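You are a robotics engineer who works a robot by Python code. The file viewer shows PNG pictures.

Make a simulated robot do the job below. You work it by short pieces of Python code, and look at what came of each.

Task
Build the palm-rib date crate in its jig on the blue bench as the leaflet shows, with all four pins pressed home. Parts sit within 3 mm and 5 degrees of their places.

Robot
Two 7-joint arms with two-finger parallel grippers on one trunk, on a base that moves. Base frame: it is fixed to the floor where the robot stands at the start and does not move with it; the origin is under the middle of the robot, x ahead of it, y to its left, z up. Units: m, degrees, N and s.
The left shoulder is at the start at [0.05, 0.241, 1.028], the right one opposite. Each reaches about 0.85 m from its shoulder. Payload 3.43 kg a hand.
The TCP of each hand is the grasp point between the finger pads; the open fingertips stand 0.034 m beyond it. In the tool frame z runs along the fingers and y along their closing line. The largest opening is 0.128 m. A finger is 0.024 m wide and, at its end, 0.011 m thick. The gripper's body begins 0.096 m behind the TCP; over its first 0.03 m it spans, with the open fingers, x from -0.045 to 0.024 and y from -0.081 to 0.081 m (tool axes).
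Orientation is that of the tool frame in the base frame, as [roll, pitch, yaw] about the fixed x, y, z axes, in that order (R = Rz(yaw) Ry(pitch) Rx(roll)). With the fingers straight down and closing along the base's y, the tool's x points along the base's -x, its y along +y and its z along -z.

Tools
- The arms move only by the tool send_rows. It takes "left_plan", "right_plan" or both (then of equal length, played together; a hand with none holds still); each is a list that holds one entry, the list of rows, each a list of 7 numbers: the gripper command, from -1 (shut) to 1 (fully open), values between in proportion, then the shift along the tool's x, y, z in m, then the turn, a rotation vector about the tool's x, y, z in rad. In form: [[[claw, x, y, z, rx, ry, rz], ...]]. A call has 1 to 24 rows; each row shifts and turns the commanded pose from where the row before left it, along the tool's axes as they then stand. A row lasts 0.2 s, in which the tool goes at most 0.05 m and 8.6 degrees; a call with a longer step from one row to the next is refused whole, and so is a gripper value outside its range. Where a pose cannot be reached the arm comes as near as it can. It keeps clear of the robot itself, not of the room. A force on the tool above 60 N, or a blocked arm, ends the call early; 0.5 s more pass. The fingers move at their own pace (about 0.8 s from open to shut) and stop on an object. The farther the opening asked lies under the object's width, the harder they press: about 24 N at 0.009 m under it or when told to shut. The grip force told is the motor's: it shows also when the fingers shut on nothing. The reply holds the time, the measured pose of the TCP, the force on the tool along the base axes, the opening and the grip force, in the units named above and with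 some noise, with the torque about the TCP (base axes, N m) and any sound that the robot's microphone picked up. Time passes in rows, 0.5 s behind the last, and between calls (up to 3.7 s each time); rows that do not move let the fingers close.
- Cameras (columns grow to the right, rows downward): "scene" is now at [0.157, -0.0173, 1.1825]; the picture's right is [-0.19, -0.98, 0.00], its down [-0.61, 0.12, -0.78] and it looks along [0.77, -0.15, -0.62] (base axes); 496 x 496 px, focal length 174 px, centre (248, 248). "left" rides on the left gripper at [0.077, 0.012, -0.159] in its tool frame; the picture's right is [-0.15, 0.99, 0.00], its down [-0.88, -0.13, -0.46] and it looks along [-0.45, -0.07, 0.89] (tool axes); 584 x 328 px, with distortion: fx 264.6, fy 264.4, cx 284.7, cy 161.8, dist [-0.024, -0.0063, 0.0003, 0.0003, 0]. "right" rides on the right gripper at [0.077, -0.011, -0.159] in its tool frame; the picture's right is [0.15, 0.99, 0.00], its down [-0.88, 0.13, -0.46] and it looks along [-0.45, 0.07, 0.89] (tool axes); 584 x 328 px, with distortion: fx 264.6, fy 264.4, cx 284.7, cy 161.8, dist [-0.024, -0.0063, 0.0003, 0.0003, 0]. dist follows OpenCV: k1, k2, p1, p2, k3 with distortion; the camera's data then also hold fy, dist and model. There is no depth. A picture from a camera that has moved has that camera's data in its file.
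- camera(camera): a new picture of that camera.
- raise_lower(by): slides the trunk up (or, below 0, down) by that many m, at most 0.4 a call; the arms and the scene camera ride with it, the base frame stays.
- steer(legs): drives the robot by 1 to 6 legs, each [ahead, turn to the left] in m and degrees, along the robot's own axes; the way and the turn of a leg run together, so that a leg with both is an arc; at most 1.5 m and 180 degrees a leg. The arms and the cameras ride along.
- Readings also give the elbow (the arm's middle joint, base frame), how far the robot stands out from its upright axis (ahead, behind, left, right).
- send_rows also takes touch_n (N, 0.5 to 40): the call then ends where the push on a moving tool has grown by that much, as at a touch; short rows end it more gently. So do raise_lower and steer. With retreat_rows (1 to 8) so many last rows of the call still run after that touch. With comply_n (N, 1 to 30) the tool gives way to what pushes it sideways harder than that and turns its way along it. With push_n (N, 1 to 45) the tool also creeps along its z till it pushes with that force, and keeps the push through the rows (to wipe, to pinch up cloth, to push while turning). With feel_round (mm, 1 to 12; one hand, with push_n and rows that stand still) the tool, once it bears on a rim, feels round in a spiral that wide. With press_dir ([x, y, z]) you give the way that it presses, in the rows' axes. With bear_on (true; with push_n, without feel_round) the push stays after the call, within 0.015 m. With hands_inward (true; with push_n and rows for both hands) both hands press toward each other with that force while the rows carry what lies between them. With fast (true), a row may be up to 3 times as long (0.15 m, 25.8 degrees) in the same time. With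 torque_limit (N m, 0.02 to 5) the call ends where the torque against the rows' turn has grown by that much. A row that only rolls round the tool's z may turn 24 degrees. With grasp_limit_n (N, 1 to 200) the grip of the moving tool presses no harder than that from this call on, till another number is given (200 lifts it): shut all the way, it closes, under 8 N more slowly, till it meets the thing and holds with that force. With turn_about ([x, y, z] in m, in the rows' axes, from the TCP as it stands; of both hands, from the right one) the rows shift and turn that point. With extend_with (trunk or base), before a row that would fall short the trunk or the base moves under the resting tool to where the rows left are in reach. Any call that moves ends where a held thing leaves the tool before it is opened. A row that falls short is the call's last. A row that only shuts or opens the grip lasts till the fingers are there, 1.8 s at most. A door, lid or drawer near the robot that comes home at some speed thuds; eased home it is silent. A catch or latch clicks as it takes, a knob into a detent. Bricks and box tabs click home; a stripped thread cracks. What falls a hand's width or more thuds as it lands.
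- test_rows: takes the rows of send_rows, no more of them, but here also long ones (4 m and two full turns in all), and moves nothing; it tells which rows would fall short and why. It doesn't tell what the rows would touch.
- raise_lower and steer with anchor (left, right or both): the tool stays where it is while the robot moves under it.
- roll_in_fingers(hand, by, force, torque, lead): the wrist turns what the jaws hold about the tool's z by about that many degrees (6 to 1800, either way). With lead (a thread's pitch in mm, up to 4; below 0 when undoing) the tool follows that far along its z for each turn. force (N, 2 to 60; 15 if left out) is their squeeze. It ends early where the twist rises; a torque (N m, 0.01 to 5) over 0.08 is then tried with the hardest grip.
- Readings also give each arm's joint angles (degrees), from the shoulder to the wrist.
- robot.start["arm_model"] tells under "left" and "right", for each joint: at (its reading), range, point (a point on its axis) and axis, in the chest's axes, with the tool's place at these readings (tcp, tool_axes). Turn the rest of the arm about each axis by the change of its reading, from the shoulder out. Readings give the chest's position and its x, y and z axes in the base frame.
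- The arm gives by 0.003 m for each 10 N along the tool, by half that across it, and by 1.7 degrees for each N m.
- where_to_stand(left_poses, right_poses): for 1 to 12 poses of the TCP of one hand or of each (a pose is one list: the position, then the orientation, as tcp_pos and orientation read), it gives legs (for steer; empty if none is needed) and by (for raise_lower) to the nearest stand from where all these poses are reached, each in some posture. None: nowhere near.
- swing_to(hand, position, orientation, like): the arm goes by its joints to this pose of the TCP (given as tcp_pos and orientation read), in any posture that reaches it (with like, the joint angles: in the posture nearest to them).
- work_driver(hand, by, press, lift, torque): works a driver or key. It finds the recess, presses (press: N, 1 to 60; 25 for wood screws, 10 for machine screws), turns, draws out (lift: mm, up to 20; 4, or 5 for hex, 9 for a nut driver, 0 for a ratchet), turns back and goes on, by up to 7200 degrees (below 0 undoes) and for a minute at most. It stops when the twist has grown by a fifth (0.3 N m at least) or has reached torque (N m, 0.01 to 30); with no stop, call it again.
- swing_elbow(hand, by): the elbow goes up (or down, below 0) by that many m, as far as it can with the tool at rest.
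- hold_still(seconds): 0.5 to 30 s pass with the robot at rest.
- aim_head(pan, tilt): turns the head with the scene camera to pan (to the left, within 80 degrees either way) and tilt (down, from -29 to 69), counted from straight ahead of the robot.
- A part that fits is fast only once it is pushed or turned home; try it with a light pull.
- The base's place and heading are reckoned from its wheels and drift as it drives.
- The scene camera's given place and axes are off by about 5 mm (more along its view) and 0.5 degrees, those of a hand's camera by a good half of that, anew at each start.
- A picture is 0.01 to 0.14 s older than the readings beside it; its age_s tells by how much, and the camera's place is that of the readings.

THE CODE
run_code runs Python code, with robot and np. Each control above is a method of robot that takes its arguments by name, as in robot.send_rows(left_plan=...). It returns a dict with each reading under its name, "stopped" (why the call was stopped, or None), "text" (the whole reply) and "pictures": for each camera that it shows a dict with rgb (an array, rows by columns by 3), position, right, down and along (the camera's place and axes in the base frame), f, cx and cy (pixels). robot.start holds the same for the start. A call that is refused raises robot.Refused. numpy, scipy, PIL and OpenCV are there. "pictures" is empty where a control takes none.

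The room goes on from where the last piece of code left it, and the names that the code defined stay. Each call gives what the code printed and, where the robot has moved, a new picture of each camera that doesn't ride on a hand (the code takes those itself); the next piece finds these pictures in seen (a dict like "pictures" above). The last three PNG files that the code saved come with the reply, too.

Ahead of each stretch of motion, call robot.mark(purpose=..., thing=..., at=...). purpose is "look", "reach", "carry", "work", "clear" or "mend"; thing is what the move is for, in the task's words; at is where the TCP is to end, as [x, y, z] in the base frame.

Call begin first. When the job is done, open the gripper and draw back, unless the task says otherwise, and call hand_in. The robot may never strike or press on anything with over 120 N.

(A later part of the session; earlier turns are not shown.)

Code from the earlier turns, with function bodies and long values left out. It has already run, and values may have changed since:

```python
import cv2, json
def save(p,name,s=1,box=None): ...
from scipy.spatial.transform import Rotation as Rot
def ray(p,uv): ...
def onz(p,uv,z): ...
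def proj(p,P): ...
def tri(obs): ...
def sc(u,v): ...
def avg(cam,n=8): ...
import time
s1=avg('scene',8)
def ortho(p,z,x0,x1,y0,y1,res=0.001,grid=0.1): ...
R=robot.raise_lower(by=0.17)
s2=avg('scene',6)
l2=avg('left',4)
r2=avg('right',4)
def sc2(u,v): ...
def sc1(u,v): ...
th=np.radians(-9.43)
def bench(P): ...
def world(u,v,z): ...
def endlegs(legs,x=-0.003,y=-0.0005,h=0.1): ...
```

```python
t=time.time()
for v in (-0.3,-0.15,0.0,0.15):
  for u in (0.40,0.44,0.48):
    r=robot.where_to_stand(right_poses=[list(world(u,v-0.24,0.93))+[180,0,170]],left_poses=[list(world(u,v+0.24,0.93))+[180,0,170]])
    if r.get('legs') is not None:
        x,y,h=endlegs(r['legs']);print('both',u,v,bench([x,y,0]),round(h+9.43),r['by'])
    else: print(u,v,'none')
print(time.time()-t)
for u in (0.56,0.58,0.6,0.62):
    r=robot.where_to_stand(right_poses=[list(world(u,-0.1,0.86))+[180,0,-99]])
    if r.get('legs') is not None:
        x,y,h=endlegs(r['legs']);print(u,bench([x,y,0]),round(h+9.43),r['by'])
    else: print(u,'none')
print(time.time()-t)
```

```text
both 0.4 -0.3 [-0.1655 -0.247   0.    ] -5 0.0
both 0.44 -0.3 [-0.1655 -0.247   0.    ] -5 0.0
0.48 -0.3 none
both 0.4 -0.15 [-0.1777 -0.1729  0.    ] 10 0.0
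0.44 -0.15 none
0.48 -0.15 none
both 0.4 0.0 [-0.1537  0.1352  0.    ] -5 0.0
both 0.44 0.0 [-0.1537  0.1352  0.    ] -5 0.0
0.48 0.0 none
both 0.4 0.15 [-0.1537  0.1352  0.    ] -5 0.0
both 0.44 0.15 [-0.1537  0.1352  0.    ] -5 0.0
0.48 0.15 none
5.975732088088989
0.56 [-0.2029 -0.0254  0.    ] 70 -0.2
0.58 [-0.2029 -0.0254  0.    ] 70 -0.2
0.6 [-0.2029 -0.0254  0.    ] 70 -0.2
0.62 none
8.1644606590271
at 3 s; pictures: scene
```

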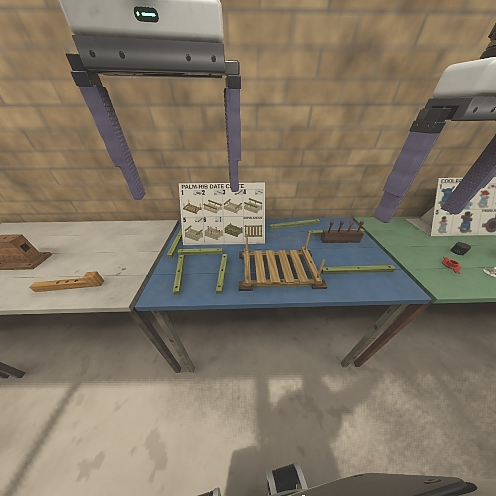

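```python
from scipy.optimize import least_squares
from scipy.spatial.transform import Slerp
AM=robot.start['arm_model']
def fk(h,q,full=False):
    m=AM[h];Rm=np.eye(3);t=np.zeros(3);pts=[]
    for i in range(7):
        a=np.array(m['axis'][i]);a=a/np.linalg.norm(a);p=np.array(m['point'][i])
        pts.append(Rm@p+t)
        Ri=Rot.from_rotvec(a*np.radians(q[i]-m['at'][i])).as_matrix()
        t=Rm@(p-Ri@p)+t;Rm=Rm@Ri
    P=Rm@np.array(m['tcp'])+t;O=Rm@np.array(m['tool_axes']).T
    return (P,O,pts) if full else (P,O)
def E2R(e): return Rot.from_euler('xyz',e,degrees=True).as_matrix()
def R2E(Rm): return Rot.from_matrix(Rm).as_euler('xyz',degrees=True)
ST=dict(R)
def pose(h): return np.array(ST[h+'_tcp_pos']),E2R(ST[h+'_orientation'])
def rel(a,b,g):
    return [float(g)]+[float(x) for x in a[1].T@(b[0]-a[0])]+[float(x) for x in Rot.from_matrix(a[1].T@b[1]).as_rotvec()]
def test(h,poses,g=0):
    c=pose(h);rows=[]
    for p in poses: rows.append(rel(c,p,g));c=p
    return robot.test_rows(**{h+'_plan':[rows]})
for i in range(4):
    p=robot.camera(camera='right')['pictures']['right'];print(p['position'],p['along'],p['right'])
def down(yaw): return E2R([180,0,yaw])
for yaw in (-90,90):
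  for x in (0.32,0.28,0.25,0.22):
    r=test('right',[(np.array([0.36,-0.33,1.05]),down(yaw)),(np.array([x,-0.02,0.99]),down(yaw)),(np.array([x,-0.02,0.87]),down(yaw))])
    print(yaw,x,r['text'])
print(r.keys())
```

```text
[ 0.2903 -0.3636  1.4003] [ 0.4513  0.0668 -0.8899] [-0.1448  0.9895  0.0008]
[ 0.2903 -0.3636  1.4003] [ 0.4513  0.0668 -0.8899] [-0.1448  0.9895  0.0008]
[ 0.2903 -0.3636  1.4003] [ 0.4513  0.0668 -0.8899] [-0.1448  0.9895  0.0008]
[ 0.2903 -0.3636  1.4003] [ 0.4513  0.0668 -0.8899] [-0.1448  0.9895  0.0008]
-90 0.32 right hand would fall short: row 1, 2, 3 (row 1: joint 6, 7 at its end (1 is at the shoulder); short by 0.107 m and 50.0 degrees; another posture of the arm reaches the last pose; with extend_with the robot looks for a place from which the rows are in reach)
-90 0.28 right hand would fall short: row 1, 2, 3 (row 1: joint 6, 7 at its end (1 is at the shoulder); short by 0.107 m and 50.0 degrees; another posture of the arm reaches the last pose; with extend_with the robot looks for a place from which the rows are in reach)
-90 0.25 right hand would fall short: row 1, 2, 3 (row 1: joint 6, 7 at its end (1 is at the shoulder); short by 0.107 m and 50.0 degrees; another posture of the arm reaches the last pose; with extend_with the robot looks for a place from which the rows are in reach)
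-90 0.22 right hand would fall short: row 1, 2, 3 (row 1: joint 6, 7 at its end (1 is at the shoulder); short by 0.107 m and 50.0 degrees; another posture of the arm reaches the last pose; with extend_with the robot looks for a place from which the rows are in reach)
90 0.32 right hand would fall short: row 2, 3 (row 2: joint 1, 2 at its end (1 is at the shoulder); short by 0.079 m and 0.0 degrees; another posture of the arm reaches the last pose; with extend_with the robot looks for a place from which the rows are in reach)
90 0.28 right hand would fall short: row 2, 3 (row 2: joint 1, 2 at its end (1 is at the shoulder); short by 0.079 m and 0.0 degrees; another posture of the arm reaches the last pose; with extend_with the robot looks for a place from which the rows are in reach)
90 0.25 right hand would fall short: row 2, 3 (row 2: joint 1, 2 at its end (1 is at the shoulder); short by 0.082 m and 0.0 degrees; another posture of the arm reaches the last pose; with extend_with the robot looks for a place from which the rows are in reach)
90 0.22 right hand would fall short: row 2, 3 (row 2: joint 1, 2 at its end (1 is at the shoulder); short by 0.086 m and 0.0 degrees; another posture of the arm reaches the last pose; with extend_with the robot looks for a place from which the rows are in reach)
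dict_keys(['stopped', 'text', 'right hand would fall short', 'pictures'])
at 3 s; pictures: scene
```

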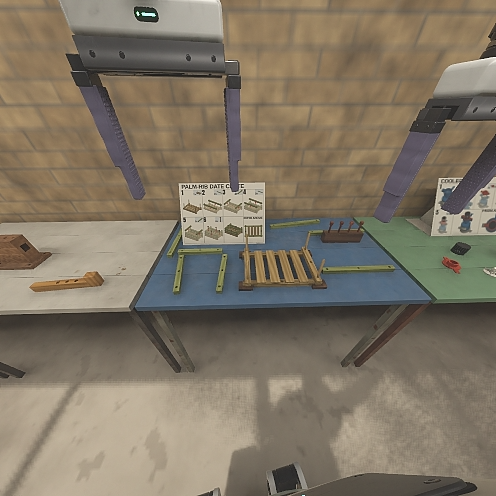

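```python
LIM=np.array(AM['left']['range'])
def ik(h,P,O,q0,w=0.002,qref=None):
    qref=np.array(q0 if qref is None else qref,float)
    def f(q):
        p,o=fk(h,q)
        return np.r_[(p-P)*100,Rot.from_matrix(o.T@O).as_rotvec()*30,w*(q-qref)*np.array([1,1,1,0.3,0.5,1,0.05])]
    s=least_squares(f,np.clip(q0,LIM[:,0]+1.1,LIM[:,1]-1.1),bounds=(LIM[:,0]+1,LIM[:,1]-1))
    p,o,pts=fk(h,s.x,True)
    return s.x,np.linalg.norm(p-P),np.degrees(Rot.from_matrix(o.T@O).magnitude()),pts[3]
def inchest(stand,u,v,z,Ob):
    su,sv,psi,cz=stand;Rz=Rot.from_euler('z',psi,degrees=True).as_matrix()
    return Rz.T@np.array([u-su,v-sv,z-cz]),Rz.T@Ob
def tilt(O,deg): return O@Rot.from_euler('y',deg,degrees=True).as_matrix()
def ev(stand,items,wr=1):
    print('stand',stand)
    for nm,h,u,v,z,O in items:
        P,Oc=inchest(stand,u,v,z,O)
        best=None
        for q7 in (-100,0,100):
            q0=[100,35,-90,70,100,-90,q7] if wr==1 else [100,35,-90,70,-80,90,q7]
            r=ik(h,P,Oc,q0)
            if best is None or r[1]+r[2]*0.01<best[1]+best[2]*0.01-1e-4:best=r
        print('  %-8s %-5s'%(nm,h),best[0].round(0),'err %.3f %.1f'%best[1:3],'P',P.round(2),'elb',best[3].round(2))
items=[('E','right',0.14,-0.33,0.84,down(90)),('E-','right',0.14,-0.33,0.84,down(-90)),('nearhi','right',0.075,0.01,0.99,down(90)),('nearlo','right',0.075,0.01,0.87,down(90)),('farhi','right',0.24,0.01,0.99,down(90)),
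('F','right',0.53,-0.155,0.84,down(102)),('G','right',0.425,-0.37,0.84,down(90)),('pin4','right',0.366,-0.43,1.03,down(90)),('Rshort','right',0.16,-0.125,1.05,down(180)),
('A','left',0.145,0.43,0.84,down(189)),('B','left',0.145,0.25,0.84,down(177)),('C','left',0.285,0.365,0.84,down(-90)),('C+','left',0.285,0.365,0.84,down(90)),('D','left',0.37,0.5,0.84,tilt(down(180),-30)),('Lshort','left',0.16,0.145,0.99,down(180)),('Rshort','left',0.16,-0.125,0.99,down(180)),('nearhi','left',0.075,0.01,0.99,down(-90)),('farhi','left',0.24,0.01,0.99,down(-90))]
print(tilt(down(180),-30))
ev((-0.19,0,0,1.2),items)
ev((-0.19,0,0,1.2),items[:9],wr=2)
```

```text
[[-0.866  0.     0.5  ]
 [ 0.     1.     0.   ]
 [-0.5    0.    -0.866]]
stand (-0.19, 0, 0, 1.2)
  E        right [  81.   76. -106.  125.   73.  -71.  141.] err 0.000 0.0 P [ 0.33 -0.33 -0.36] elb [ 0.14 -0.54 -0.02]
  E-       right [  81.   76. -106.  125.   73.  -71.  -39.] err 0.000 0.0 P [ 0.33 -0.33 -0.36] elb [ 0.14 -0.54 -0.02]
  nearhi   right [  97.   10.  -90.  122.   97.  -87. -159.] err 0.000 0.0 P [ 0.26  0.01 -0.21] elb [ 0.36 -0.28  0.04]
  nearlo   right [  81.   10. -102.  119.   76.  -83. -159.] err 0.000 0.0 P [ 0.26  0.01 -0.33] elb [ 0.35 -0.27 -0.05]
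  farhi    right [ 96.  11. -92.  91.  96. -89. 170.] err 0.000 0.0 P [ 0.43  0.01 -0.21] elb [ 0.36 -0.28  0.03]
  F        right [ 79.  -3. -90.   7.  87. -72.  89.] err 0.048 6.9 P [ 0.72 -0.16 -0.36] elb [ 0.35 -0.2  -0.06]
  G        right [ 79.  30. -94.  36.  92. -76.  96.] err 0.000 0.0 P [ 0.62 -0.37 -0.36] elb [ 0.32 -0.38 -0.05]
  pin4     right [ 99.  51. -94.  62.  94. -96. 101.] err 0.000 0.0 P [ 0.56 -0.43 -0.17] elb [ 0.26 -0.47  0.03]
  Rshort   right [104.  39. -88. 122. 105. -93.  83.] err 0.000 0.0 P [ 0.35 -0.12 -0.15] elb [ 0.3  -0.42  0.06]
  A        left  [  83.   87. -107.  115.   79.  -68.   39.] err 0.000 0.0 P [ 0.34  0.43 -0.36] elb [ 0.08  0.55 -0.01]
  B        left  [  80.   62. -105.  126.   71.  -74.   64.] err 0.000 0.0 P [ 0.34  0.25 -0.36] elb [ 0.21  0.51 -0.03]
  C        left  [  81.   59. -100.   90.   85.  -72.  122.] err 0.000 0.0 P [ 0.48  0.36 -0.36] elb [ 0.22  0.5  -0.03]
  C+       left  [  81.   59. -100.   90.   85.  -72.  -58.] err 0.000 0.0 P [ 0.48  0.36 -0.36] elb [ 0.22  0.5  -0.03]
  D        left  [ 74.  70. -98.  79.  81. -37.  15.] err 0.000 0.0 P [ 0.56  0.5  -0.36] elb [ 0.17  0.53 -0.04]
  Lshort   left  [ 97.  43. -92. 125.  96. -89.  82.] err 0.000 0.0 P [ 0.35  0.14 -0.21] elb [0.29 0.44 0.03]
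  Rshort   left  [ 97.  -8. -91.  86.  97. -88.  94.] err 0.000 0.0 P [ 0.35 -0.12 -0.21] elb [0.35 0.18 0.03]
  nearhi   left  [  97.   14.  -90.  125.   97.  -87. -159.] err 0.000 0.0 P [ 0.26  0.01 -0.21] elb [0.35 0.3  0.04]
  farhi    left  [ 96.  15. -92.  94.  96. -89. 169.] err 0.000 0.0 P [ 0.43  0.01 -0.21] elb [0.35 0.3  0.03]
stand (-0.19, 0, 0, 1.2)
  E        right [  81.   76. -106.  125. -107.   71.  -39.] err 0.000 0.0 P [ 0.33 -0.33 -0.36] elb [ 0.14 -0.54 -0.02]
  E-       right [  81.   76. -106.  125. -107.   71.  141.] err 0.000 0.0 P [ 0.33 -0.33 -0.36] elb [ 0.14 -0.54 -0.02]
  nearhi   right [ 97.  10. -90. 122. -83.  87.  21.] err 0.000 0.0 P [ 0.26  0.01 -0.21] elb [ 0.36 -0.28  0.04]
  nearlo   right [  81.   10. -102.  119. -104.   83.   21.] err 0.000 0.0 P [ 0.26  0.01 -0.33] elb [ 0.35 -0.27 -0.05]
  farhi    right [ 96.  11. -92.  91. -84.  89. -10.] err 0.000 0.0 P [ 0.43  0.01 -0.21] elb [ 0.36 -0.28  0.03]
  F        right [ 79.  -3. -93.   8. -90.  72. -91.] err 0.048 6.9 P [ 0.72 -0.16 -0.36] elb [ 0.35 -0.2  -0.06]
  G        right [ 79.  30. -94.  36. -88.  76. -84.] err 0.000 0.0 P [ 0.62 -0.37 -0.36] elb [ 0.32 -0.38 -0.05]
  pin4     right [ 99.  51. -94.  62. -86.  96. -79.] err 0.000 0.0 P [ 0.56 -0.43 -0.17] elb [ 0.26 -0.47  0.03]
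  Rshort   right [104.  39. -88. 122. -75.  93. -97.] err 0.000 0.0 P [ 0.35 -0.12 -0.15] elb [ 0.3  -0.42  0.06]
at 3 s; pictures: none, as the robot has not moved
```

```python
for yaw in (90,):
 for y in (0.0,0.1):
  for x in (0.30,0.27,0.25,0.23,0.21,0.18):
    r=test('left',[(np.array([0.40,0.1,1.05]),down(yaw)),(np.array([x,y,1.05]),down(yaw)),(np.array([x,y,0.98]),down(yaw)),(np.array([x,y,0.87]),down(yaw))])
    print(yaw,x,y,r['text'])
```

```text
90 0.3 0.0 every row is in reach
90 0.27 0.0 every row is in reach
90 0.25 0.0 every row is in reach
90 0.23 0.0 every row is in reach
90 0.21 0.0 left hand would fall short: row 2, 3, 4 (row 2: the arm would meet the robot's body; short by 0.02 m and 0.0 degrees; no clear posture reaches the last pose from here; it does with the base -0.1 m ahead and 0.0 to the left; it does with the tool turned by [0.0, 15.0, 0.0] degrees about the base axes; with extend_with the robot looks for a place from which the rows are in reach)
90 0.18 0.0 left hand would fall short: row 2, 3, 4 (row 2: the arm would meet the robot's body; short by 0.054 m and 0.0 degrees; no clear posture reaches the last pose from here; it does with the base -0.1 m ahead and 0.0 to the left; with extend_with the robot looks for a place from which the rows are in reach)
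90 0.3 0.1 every row is in reach
90 0.27 0.1 every row is in reach
90 0.25 0.1 every row is in reach
90 0.23 0.1 every row is in reach
90 0.21 0.1 left hand would fall short: row 2, 3, 4 (row 2: the arm would meet the robot's body; short by 0.02 m and 0.0 degrees; no clear posture reaches the last pose from here; it does with the base -0.1 m ahead and 0.0 to the left; it does with the tool turned by [0.0, 15.0, 0.0] degrees about the base axes; with extend_with the robot looks for a place from which the rows are in reach)
90 0.18 0.1 left hand would fall short: row 2, 3, 4 (row 2: the arm would meet the robot's body; short by 0.049 m and 0.0 degrees; no clear posture reaches the last pose from here; it does with the base -0.1 m ahead and 0.0 to the left; with extend_with the robot looks for a place from which the rows are in reach)
at 3 s; pictures: scene
```

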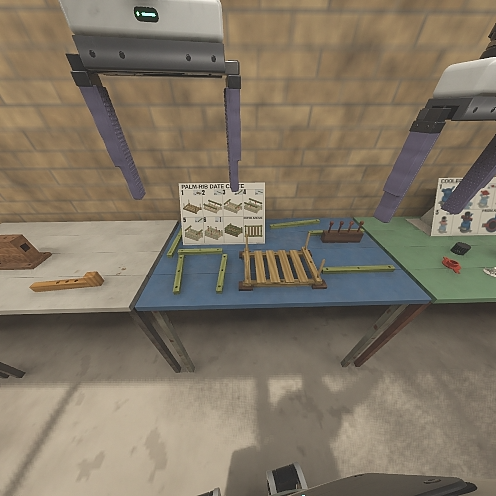

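```python
G=world(-0.19,0.0,0)
def f(p):
    x,y,h=endlegs([[p[0],-p[2]-9.53],[p[1],p[2]]]);return [x-G[0],y-G[1],0.3*(p[0]-p[1])]
s=least_squares(f,[0.2,0.2,45]);legs=[[float(s.x[0]),float(-s.x[2]-9.53)],[float(s.x[1]),float(s.x[2])]];print(legs,G)
Rz=Rot.from_euler('z',th).as_matrix()
robot.mark(purpose='reach',thing='crate jig on the blue bench',at=[float(x) for x in G+Rz@np.array([0.3665,-0.352,1.242])])
R=robot.steer(legs=legs);ST.update(R);print(R['text'])
R=robot.aim_head(pan=0,tilt=58);ST.update(R)
s3=avg('scene',6);l3=avg('left',4);r3=avg('right',4)
save(s3,'s.png',2.5);save(l3,'l.png',2);save(r3,'r.png',2)
```

```text
[[0.19570406534179938, -60.318277248491846], [0.19570406534179938, 50.788277248491845]] [ 0.3141 -0.2022  0.    ]
t: 8.2
left_tcp_pos: [0.7569, -0.2574, 1.2827]
left_orientation: [180.0, -0.1, 170.6]
left_force: [0.2, 0.3, -0.5]
left_wrist_torque: [-0.01, 0.0, -0.02]
left_finger_gap: 0.1279
left_gripper_force: 0.0
left_joint angles: [126.0, 3.9, -83.3, 57.6, 117.8, -115.3, 62.3]
left_elbow: [0.657, -0.0091, 1.3808]
right_tcp_pos: [0.6232, -0.6055, 1.2434]
right_orientation: [-180.0, 0.0, 170.4]
right_force: [0.5, -0.7, 0.1]
right_wrist_torque: [-0.02, -0.01, -0.02]
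right_finger_gap: 0.1278
right_gripper_force: 0.1
right_joint angles: [-10.1, 130.0, 34.9, 96.0, -47.4, 102.8, -152.7]
right_elbow: [0.3438, -0.6798, 1.3988]
trunk travel left (down, up): [-0.368, 0.033]
robot x, y, heading: [0.3194, -0.197, -9.6]
stands out: [0.487, 0.28, 0.309, 0.544]
chest position: [0.3187, -0.1994, 1.1968]
chest axes: [[0.9862, -0.1654, -0.0001], [0.1654, 0.9862, -0.0001], [0.0002, 0.0001, 1.0]]
head pan, tilt: [-11.2, 38.7]
at 9 s; pictures: scene, s.png, l.png, r.png
```

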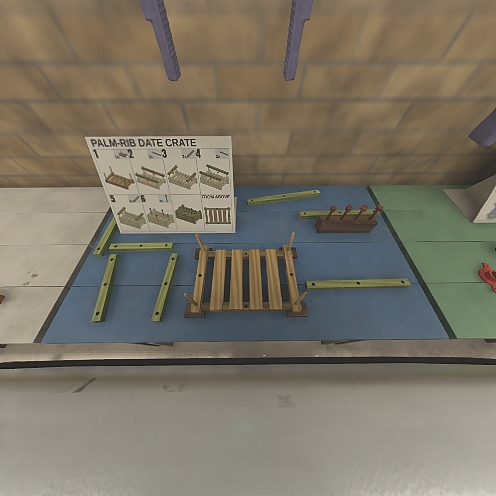

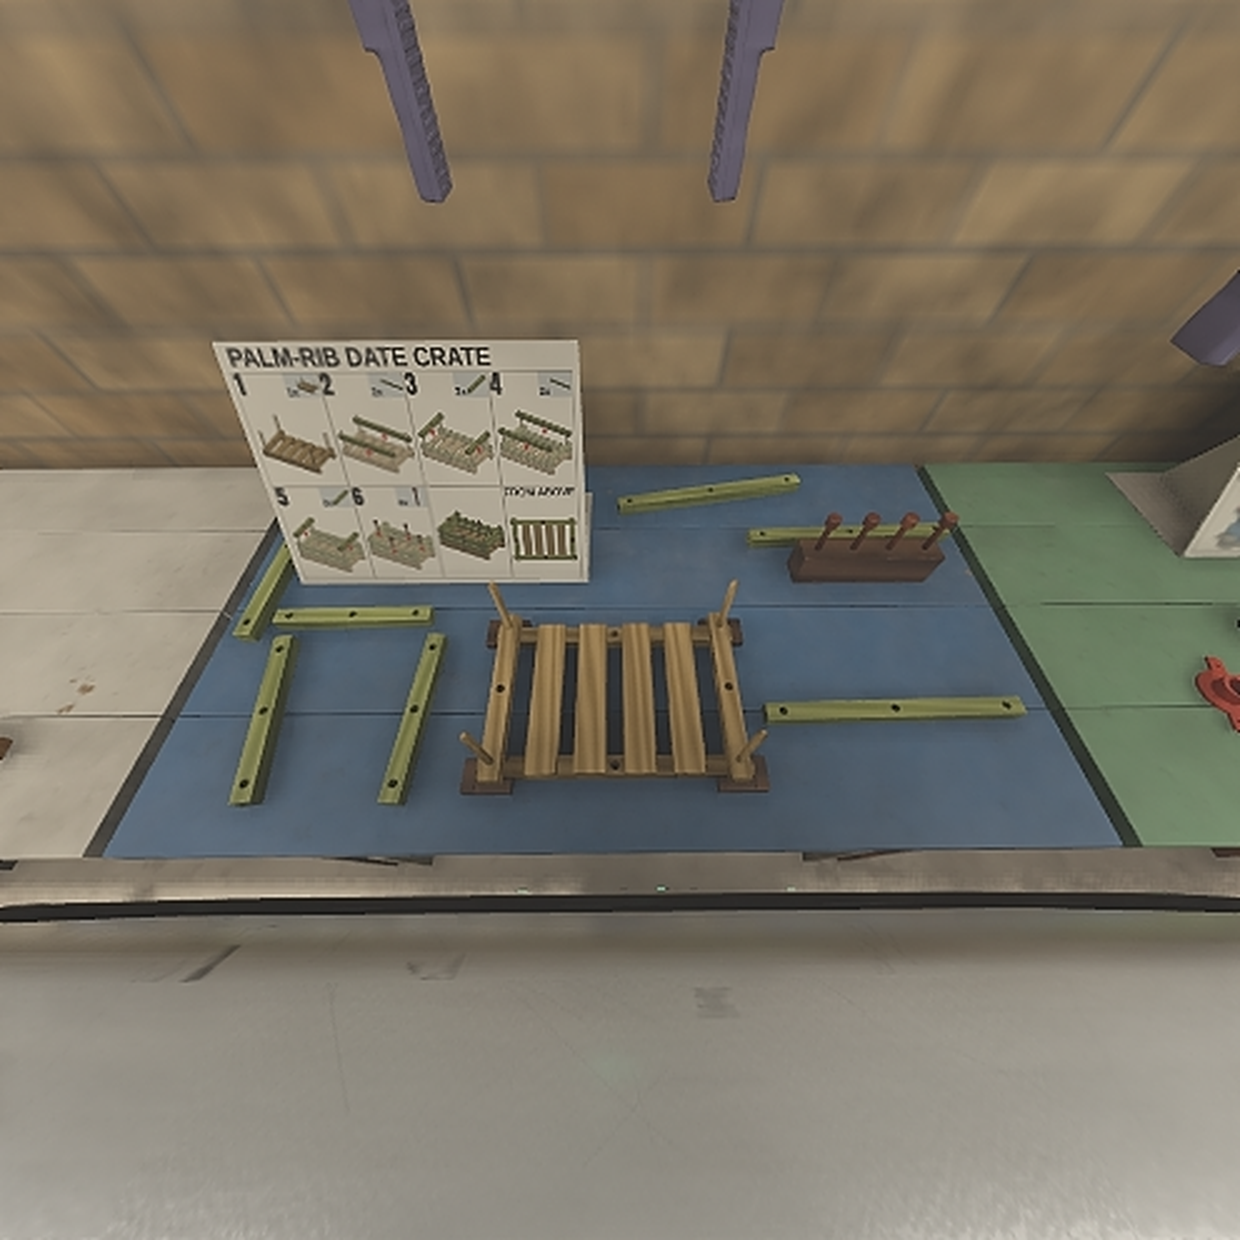

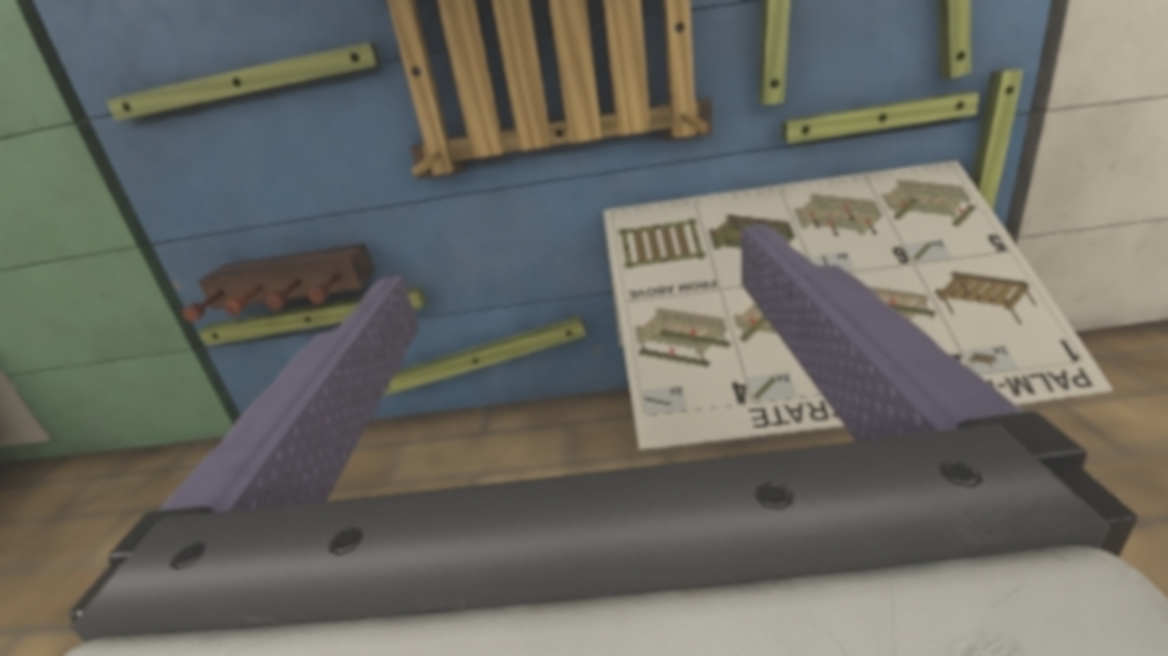

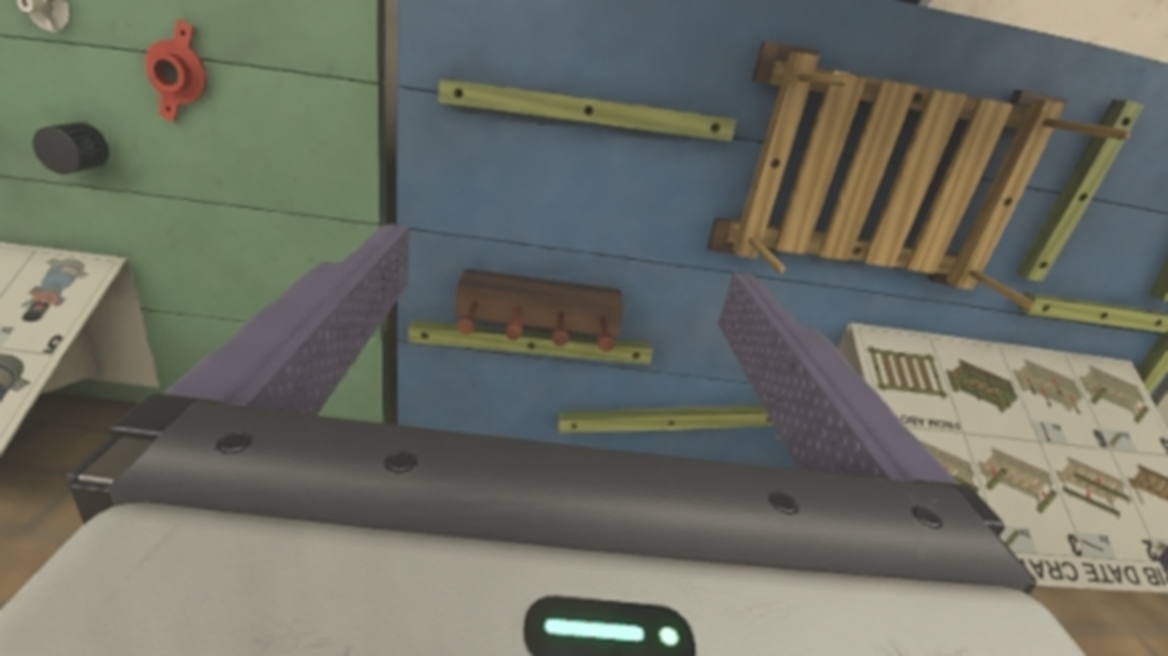

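```python
save(s3,'s.png',8,(80,130,245,240))
save(s3,'s2.png',6,(80,215,320,335))
save(s3,'s3.png',7,(225,175,420,300))
```

```text
at 9 s; pictures: s.png, s2.png, s3.png
```

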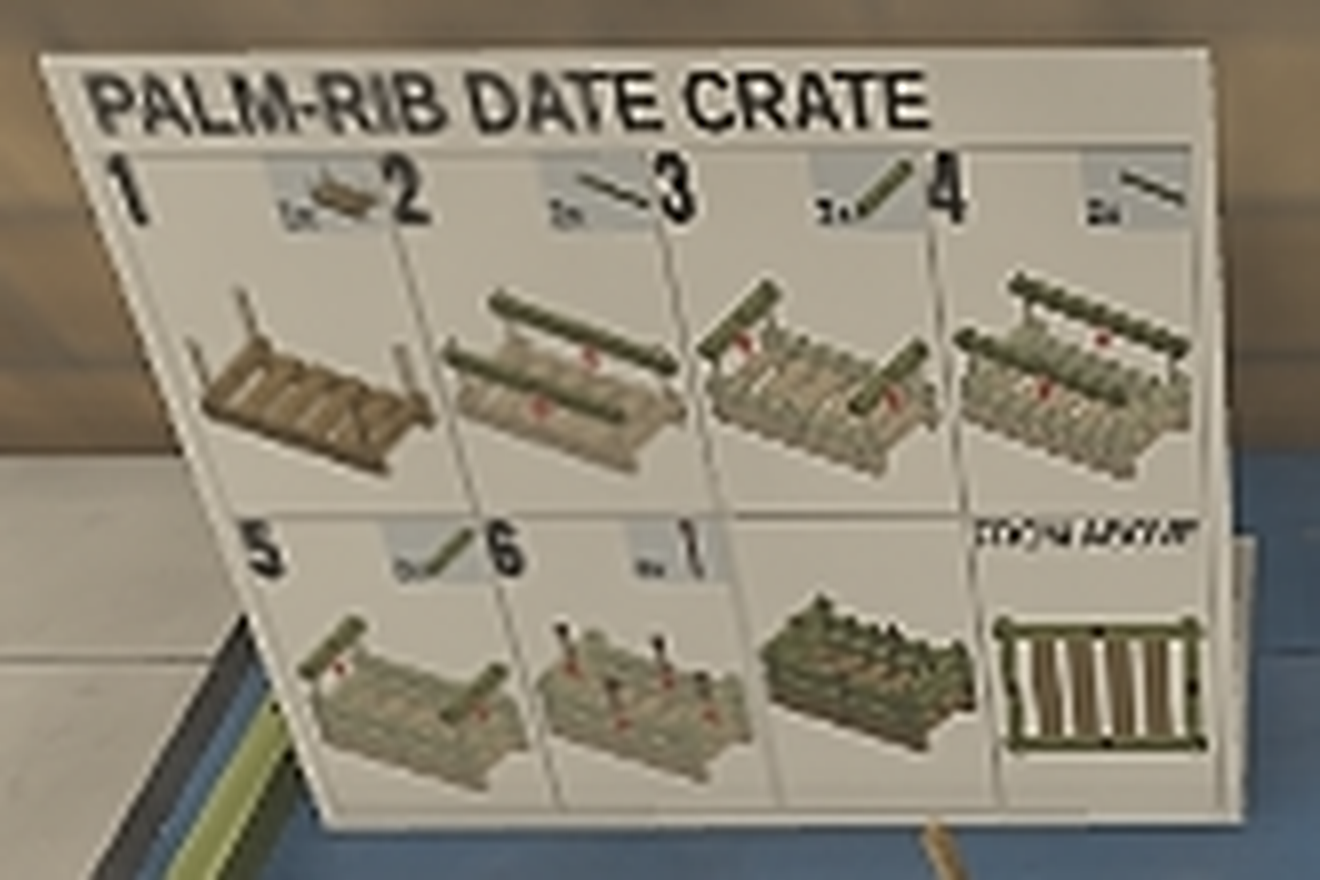

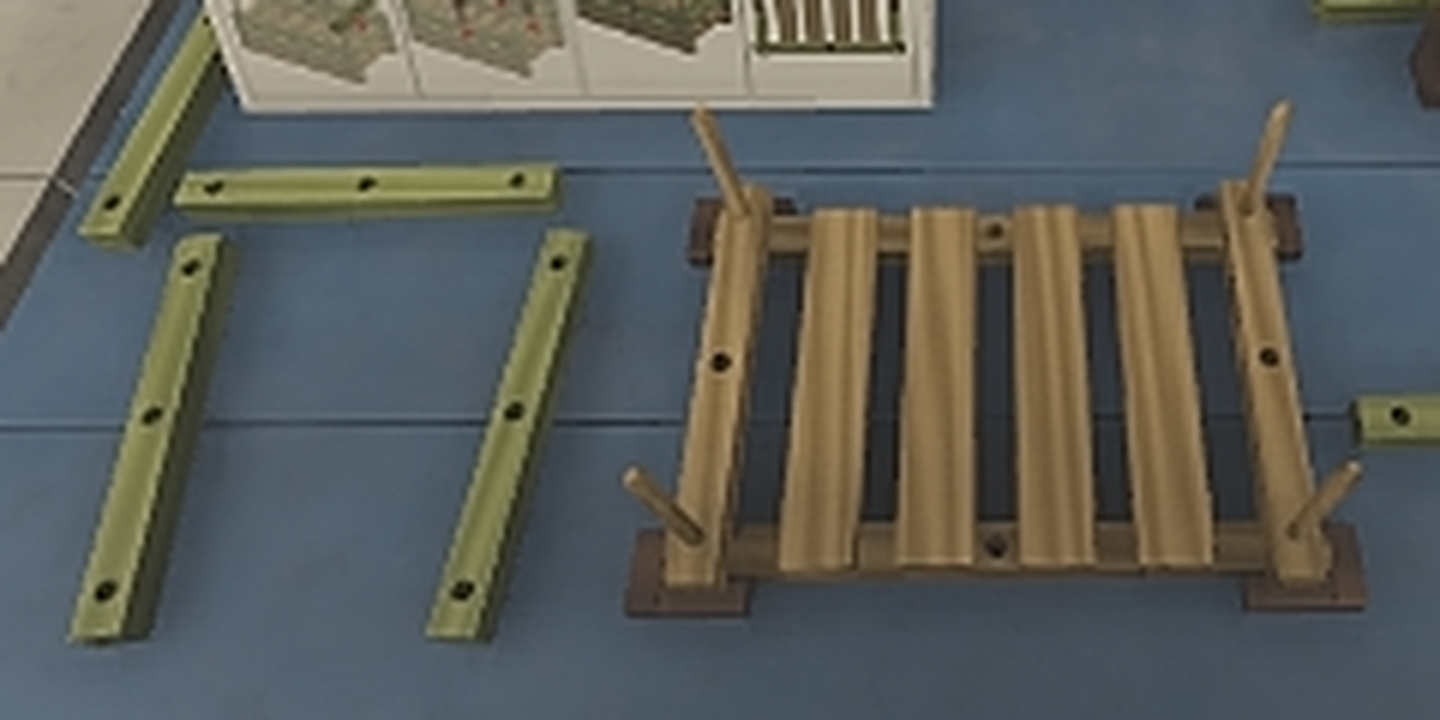

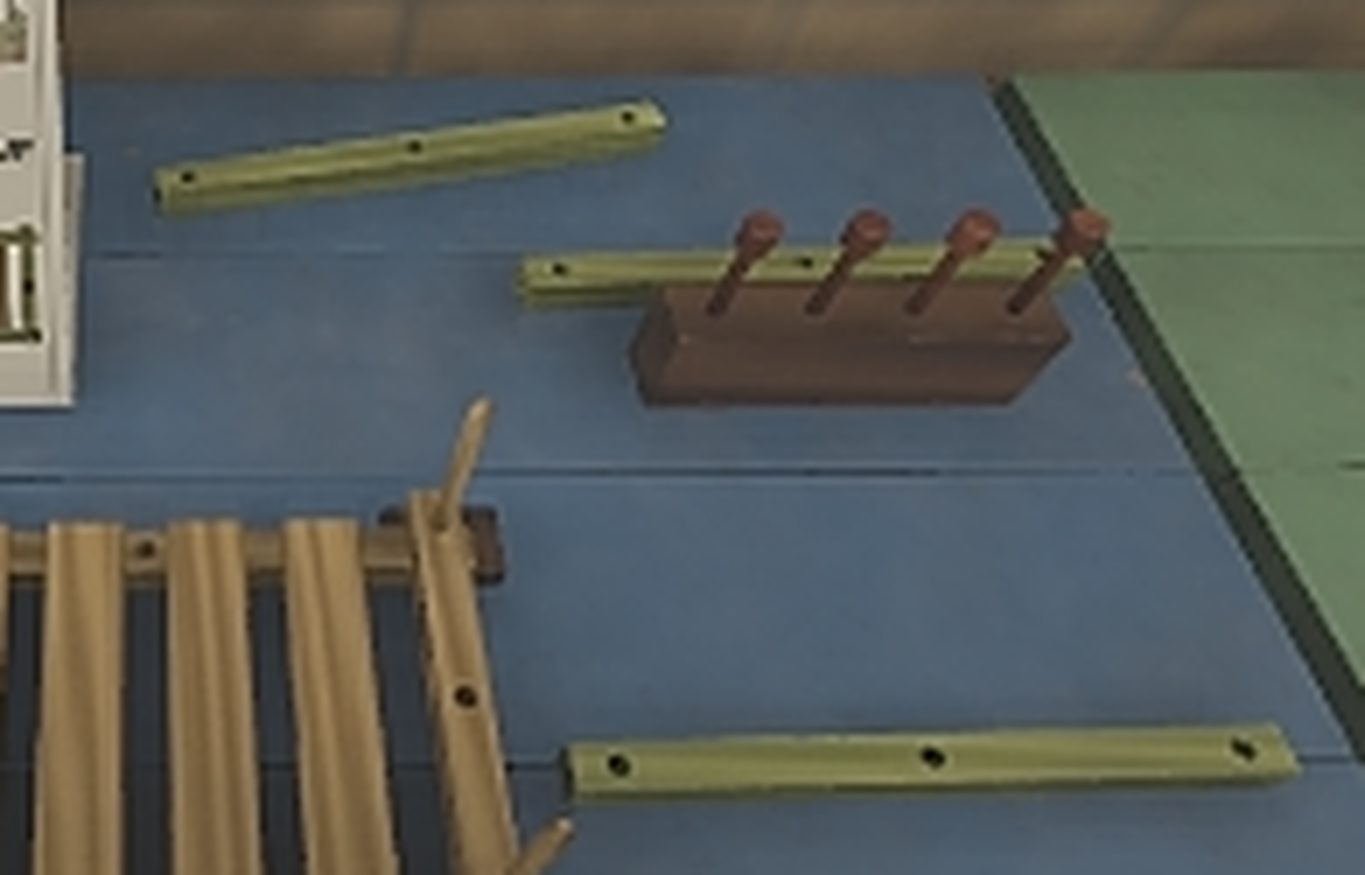

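```python
robot.mark(purpose='look',thing='fourth short rib',at=[float(x) for x in pose('right')[0]])
R=robot.aim_head(pan=62,tilt=35);ST.update(R);sL=avg('scene',4)
R=robot.aim_head(pan=-62,tilt=35);ST.update(R);sR=avg('scene',4)
save(sL,'s.png',2.5);save(sR,'s2.png',2.5)
```

```text
at 14 s; pictures: scene, s.png, s2.png
```

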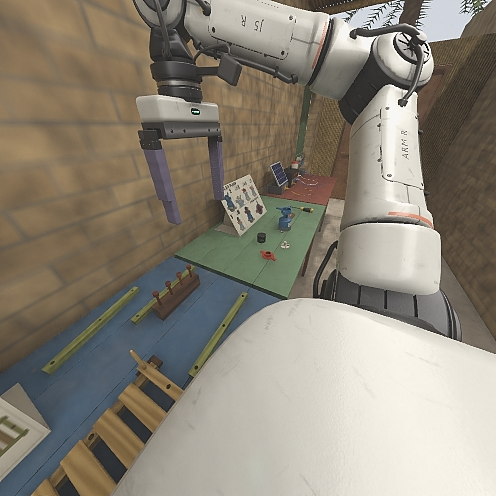

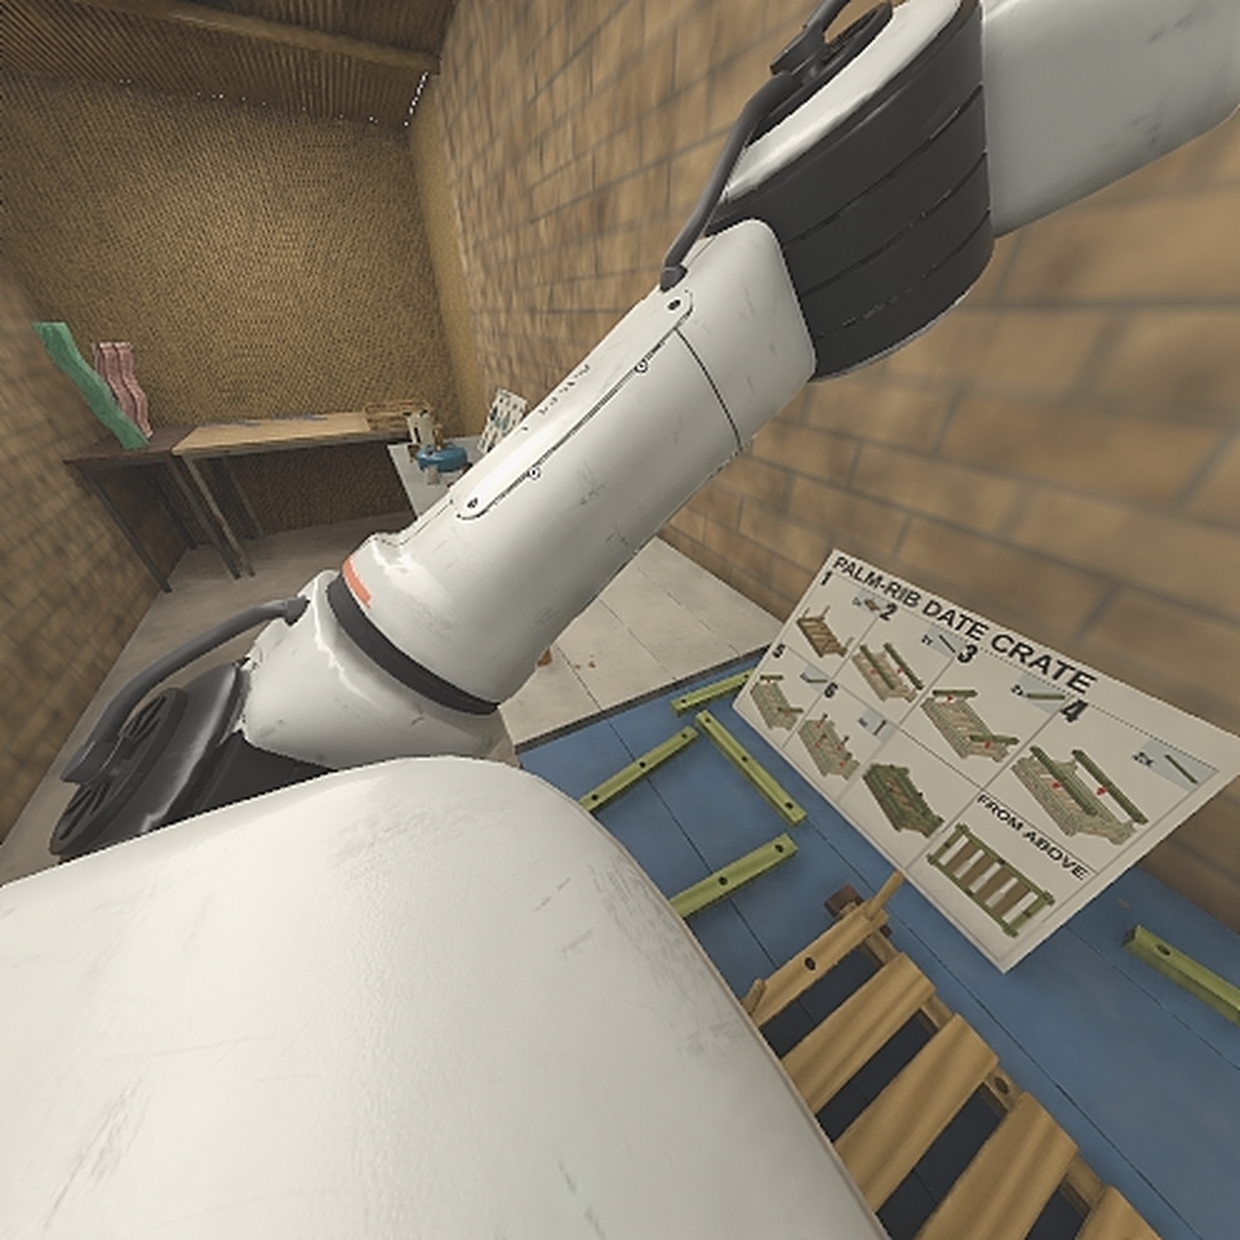

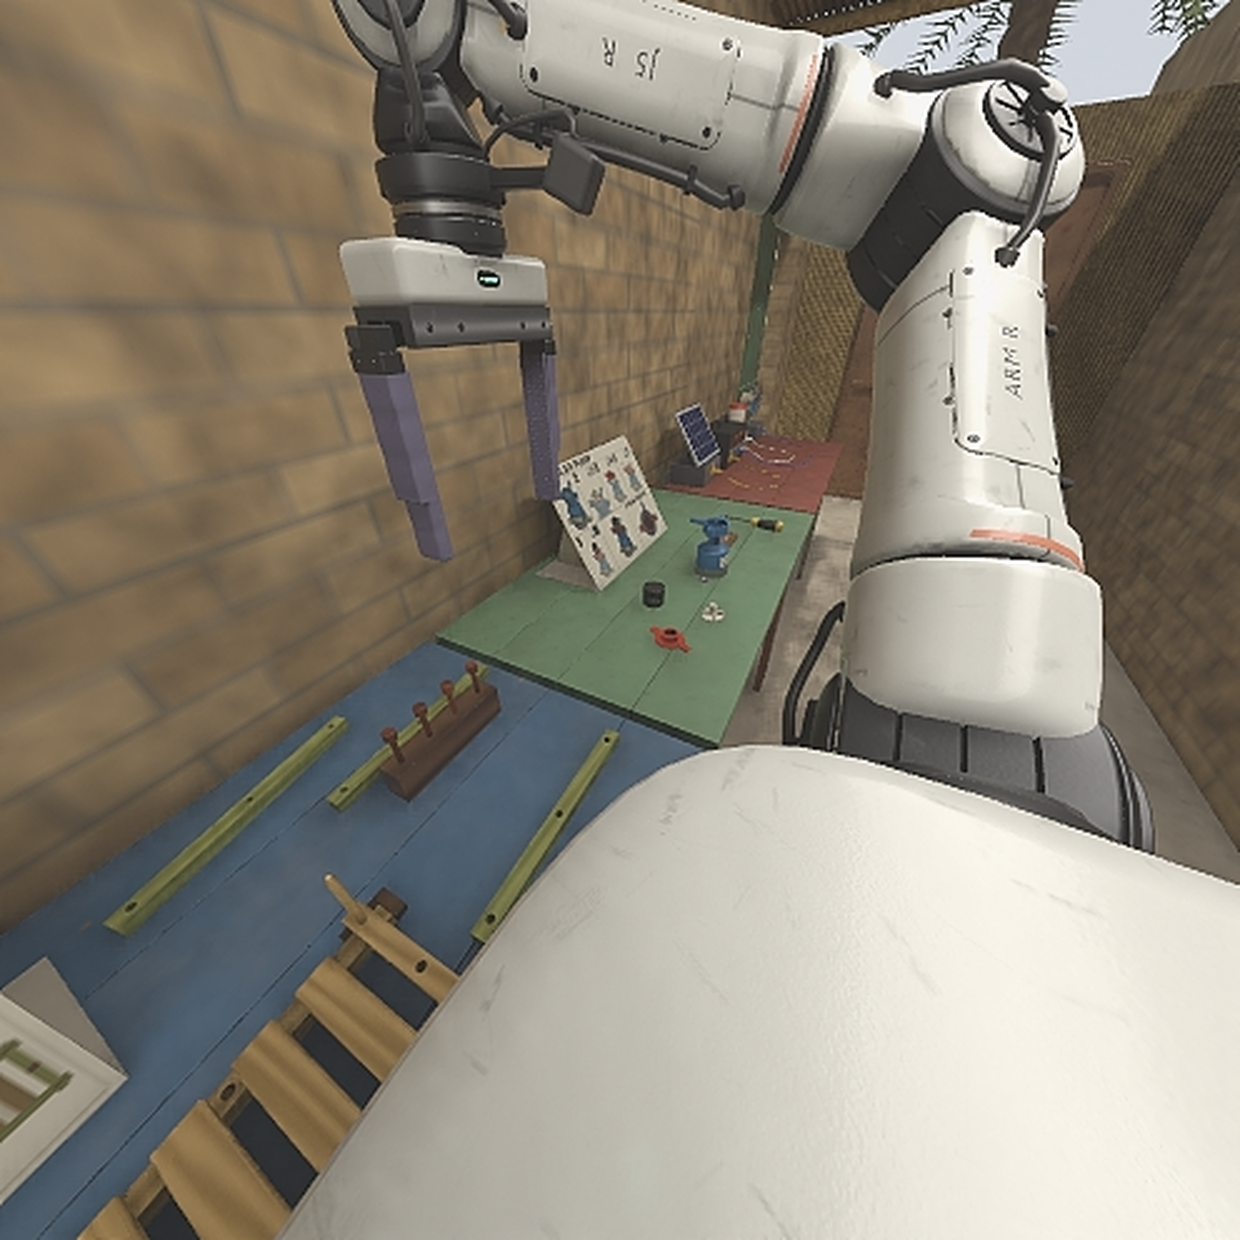

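```python
robot.mark(purpose='look',thing='crate jig and ribs',at=[float(x) for x in pose('right')[0]])
R=robot.aim_head(pan=0,tilt=42);ST.update(R)
RB=Rot.from_euler('z',th).as_matrix()
def tob(p,cam):
    q=dict(p);q['position']=bench(p['position']);q['cam']=cam
    for k in ('right','down','along'): q[k]=RB.T@np.array(p[k])
    return q
def shot(cam,n=4): return tob(avg(cam,n),cam)
s4=shot('scene',6)
b1,b2,b3=tob(s1,'scene'),tob(s2,'scene'),tob(s3,'scene');bl3=tob(l3,'left');br3=tob(r3,'right');bL=tob(sL,'scene');bR=tob(sR,'scene')
def wallim(p,u):
    V,Z=np.meshgrid(np.arange(-0.2,-0.6,-0.004),np.arange(1.1,0.88,-0.004))
    uv=proj(p,np.stack([np.full(V.size,u),V.ravel(),Z.ravel()],1)).astype(np.float32)
    g=cv2.remap(p['rgb'].astype(np.float32).mean(2),uv[:,0].reshape(V.shape),uv[:,1].reshape(V.shape),cv2.INTER_LINEAR)
    g=cv2.GaussianBlur(g,(0,0),1.5)-cv2.GaussianBlur(g,(0,0),6);return g/np.linalg.norm(g)
for u in np.arange(0.58,0.76,0.01): print(round(u,2),round(float((wallim(b2,u)*wallim(s4,u)).sum()),2),round(float((wallim(b1,u)*wallim(s4,u)).sum()),2),end=' | ')
save(ortho(s4,0.82,-0.05,0.7,-0.65,0.65,0.001),'o.png')
save(s4,'s.png',3,(30,170,480,440))
print(s4['position'])
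```

```text
0.58 0.56 0.34 | 0.59 0.63 0.48 | 0.6 0.75 0.64 | 0.61 0.81 0.77 | 0.62 0.87 0.87 | 0.63 0.91 0.91 | 0.64 0.92 0.87 | 0.65 0.91 0.76 | 0.66 0.88 0.58 | 0.67 0.85 0.43 | 0.68 0.79 0.31 | 0.69 0.66 0.21 | 0.7 0.52 0.12 | 0.71 0.43 0.07 | 0.72 0.48 0.07 | 0.73 0.46 0.08 | 0.74 0.35 0.02 | 0.75 0.28 0.01 | 0.76 0.23 0.01 | [-0.0296  0.004   1.3467]
at 15 s; pictures: scene, o.png, s.png
```

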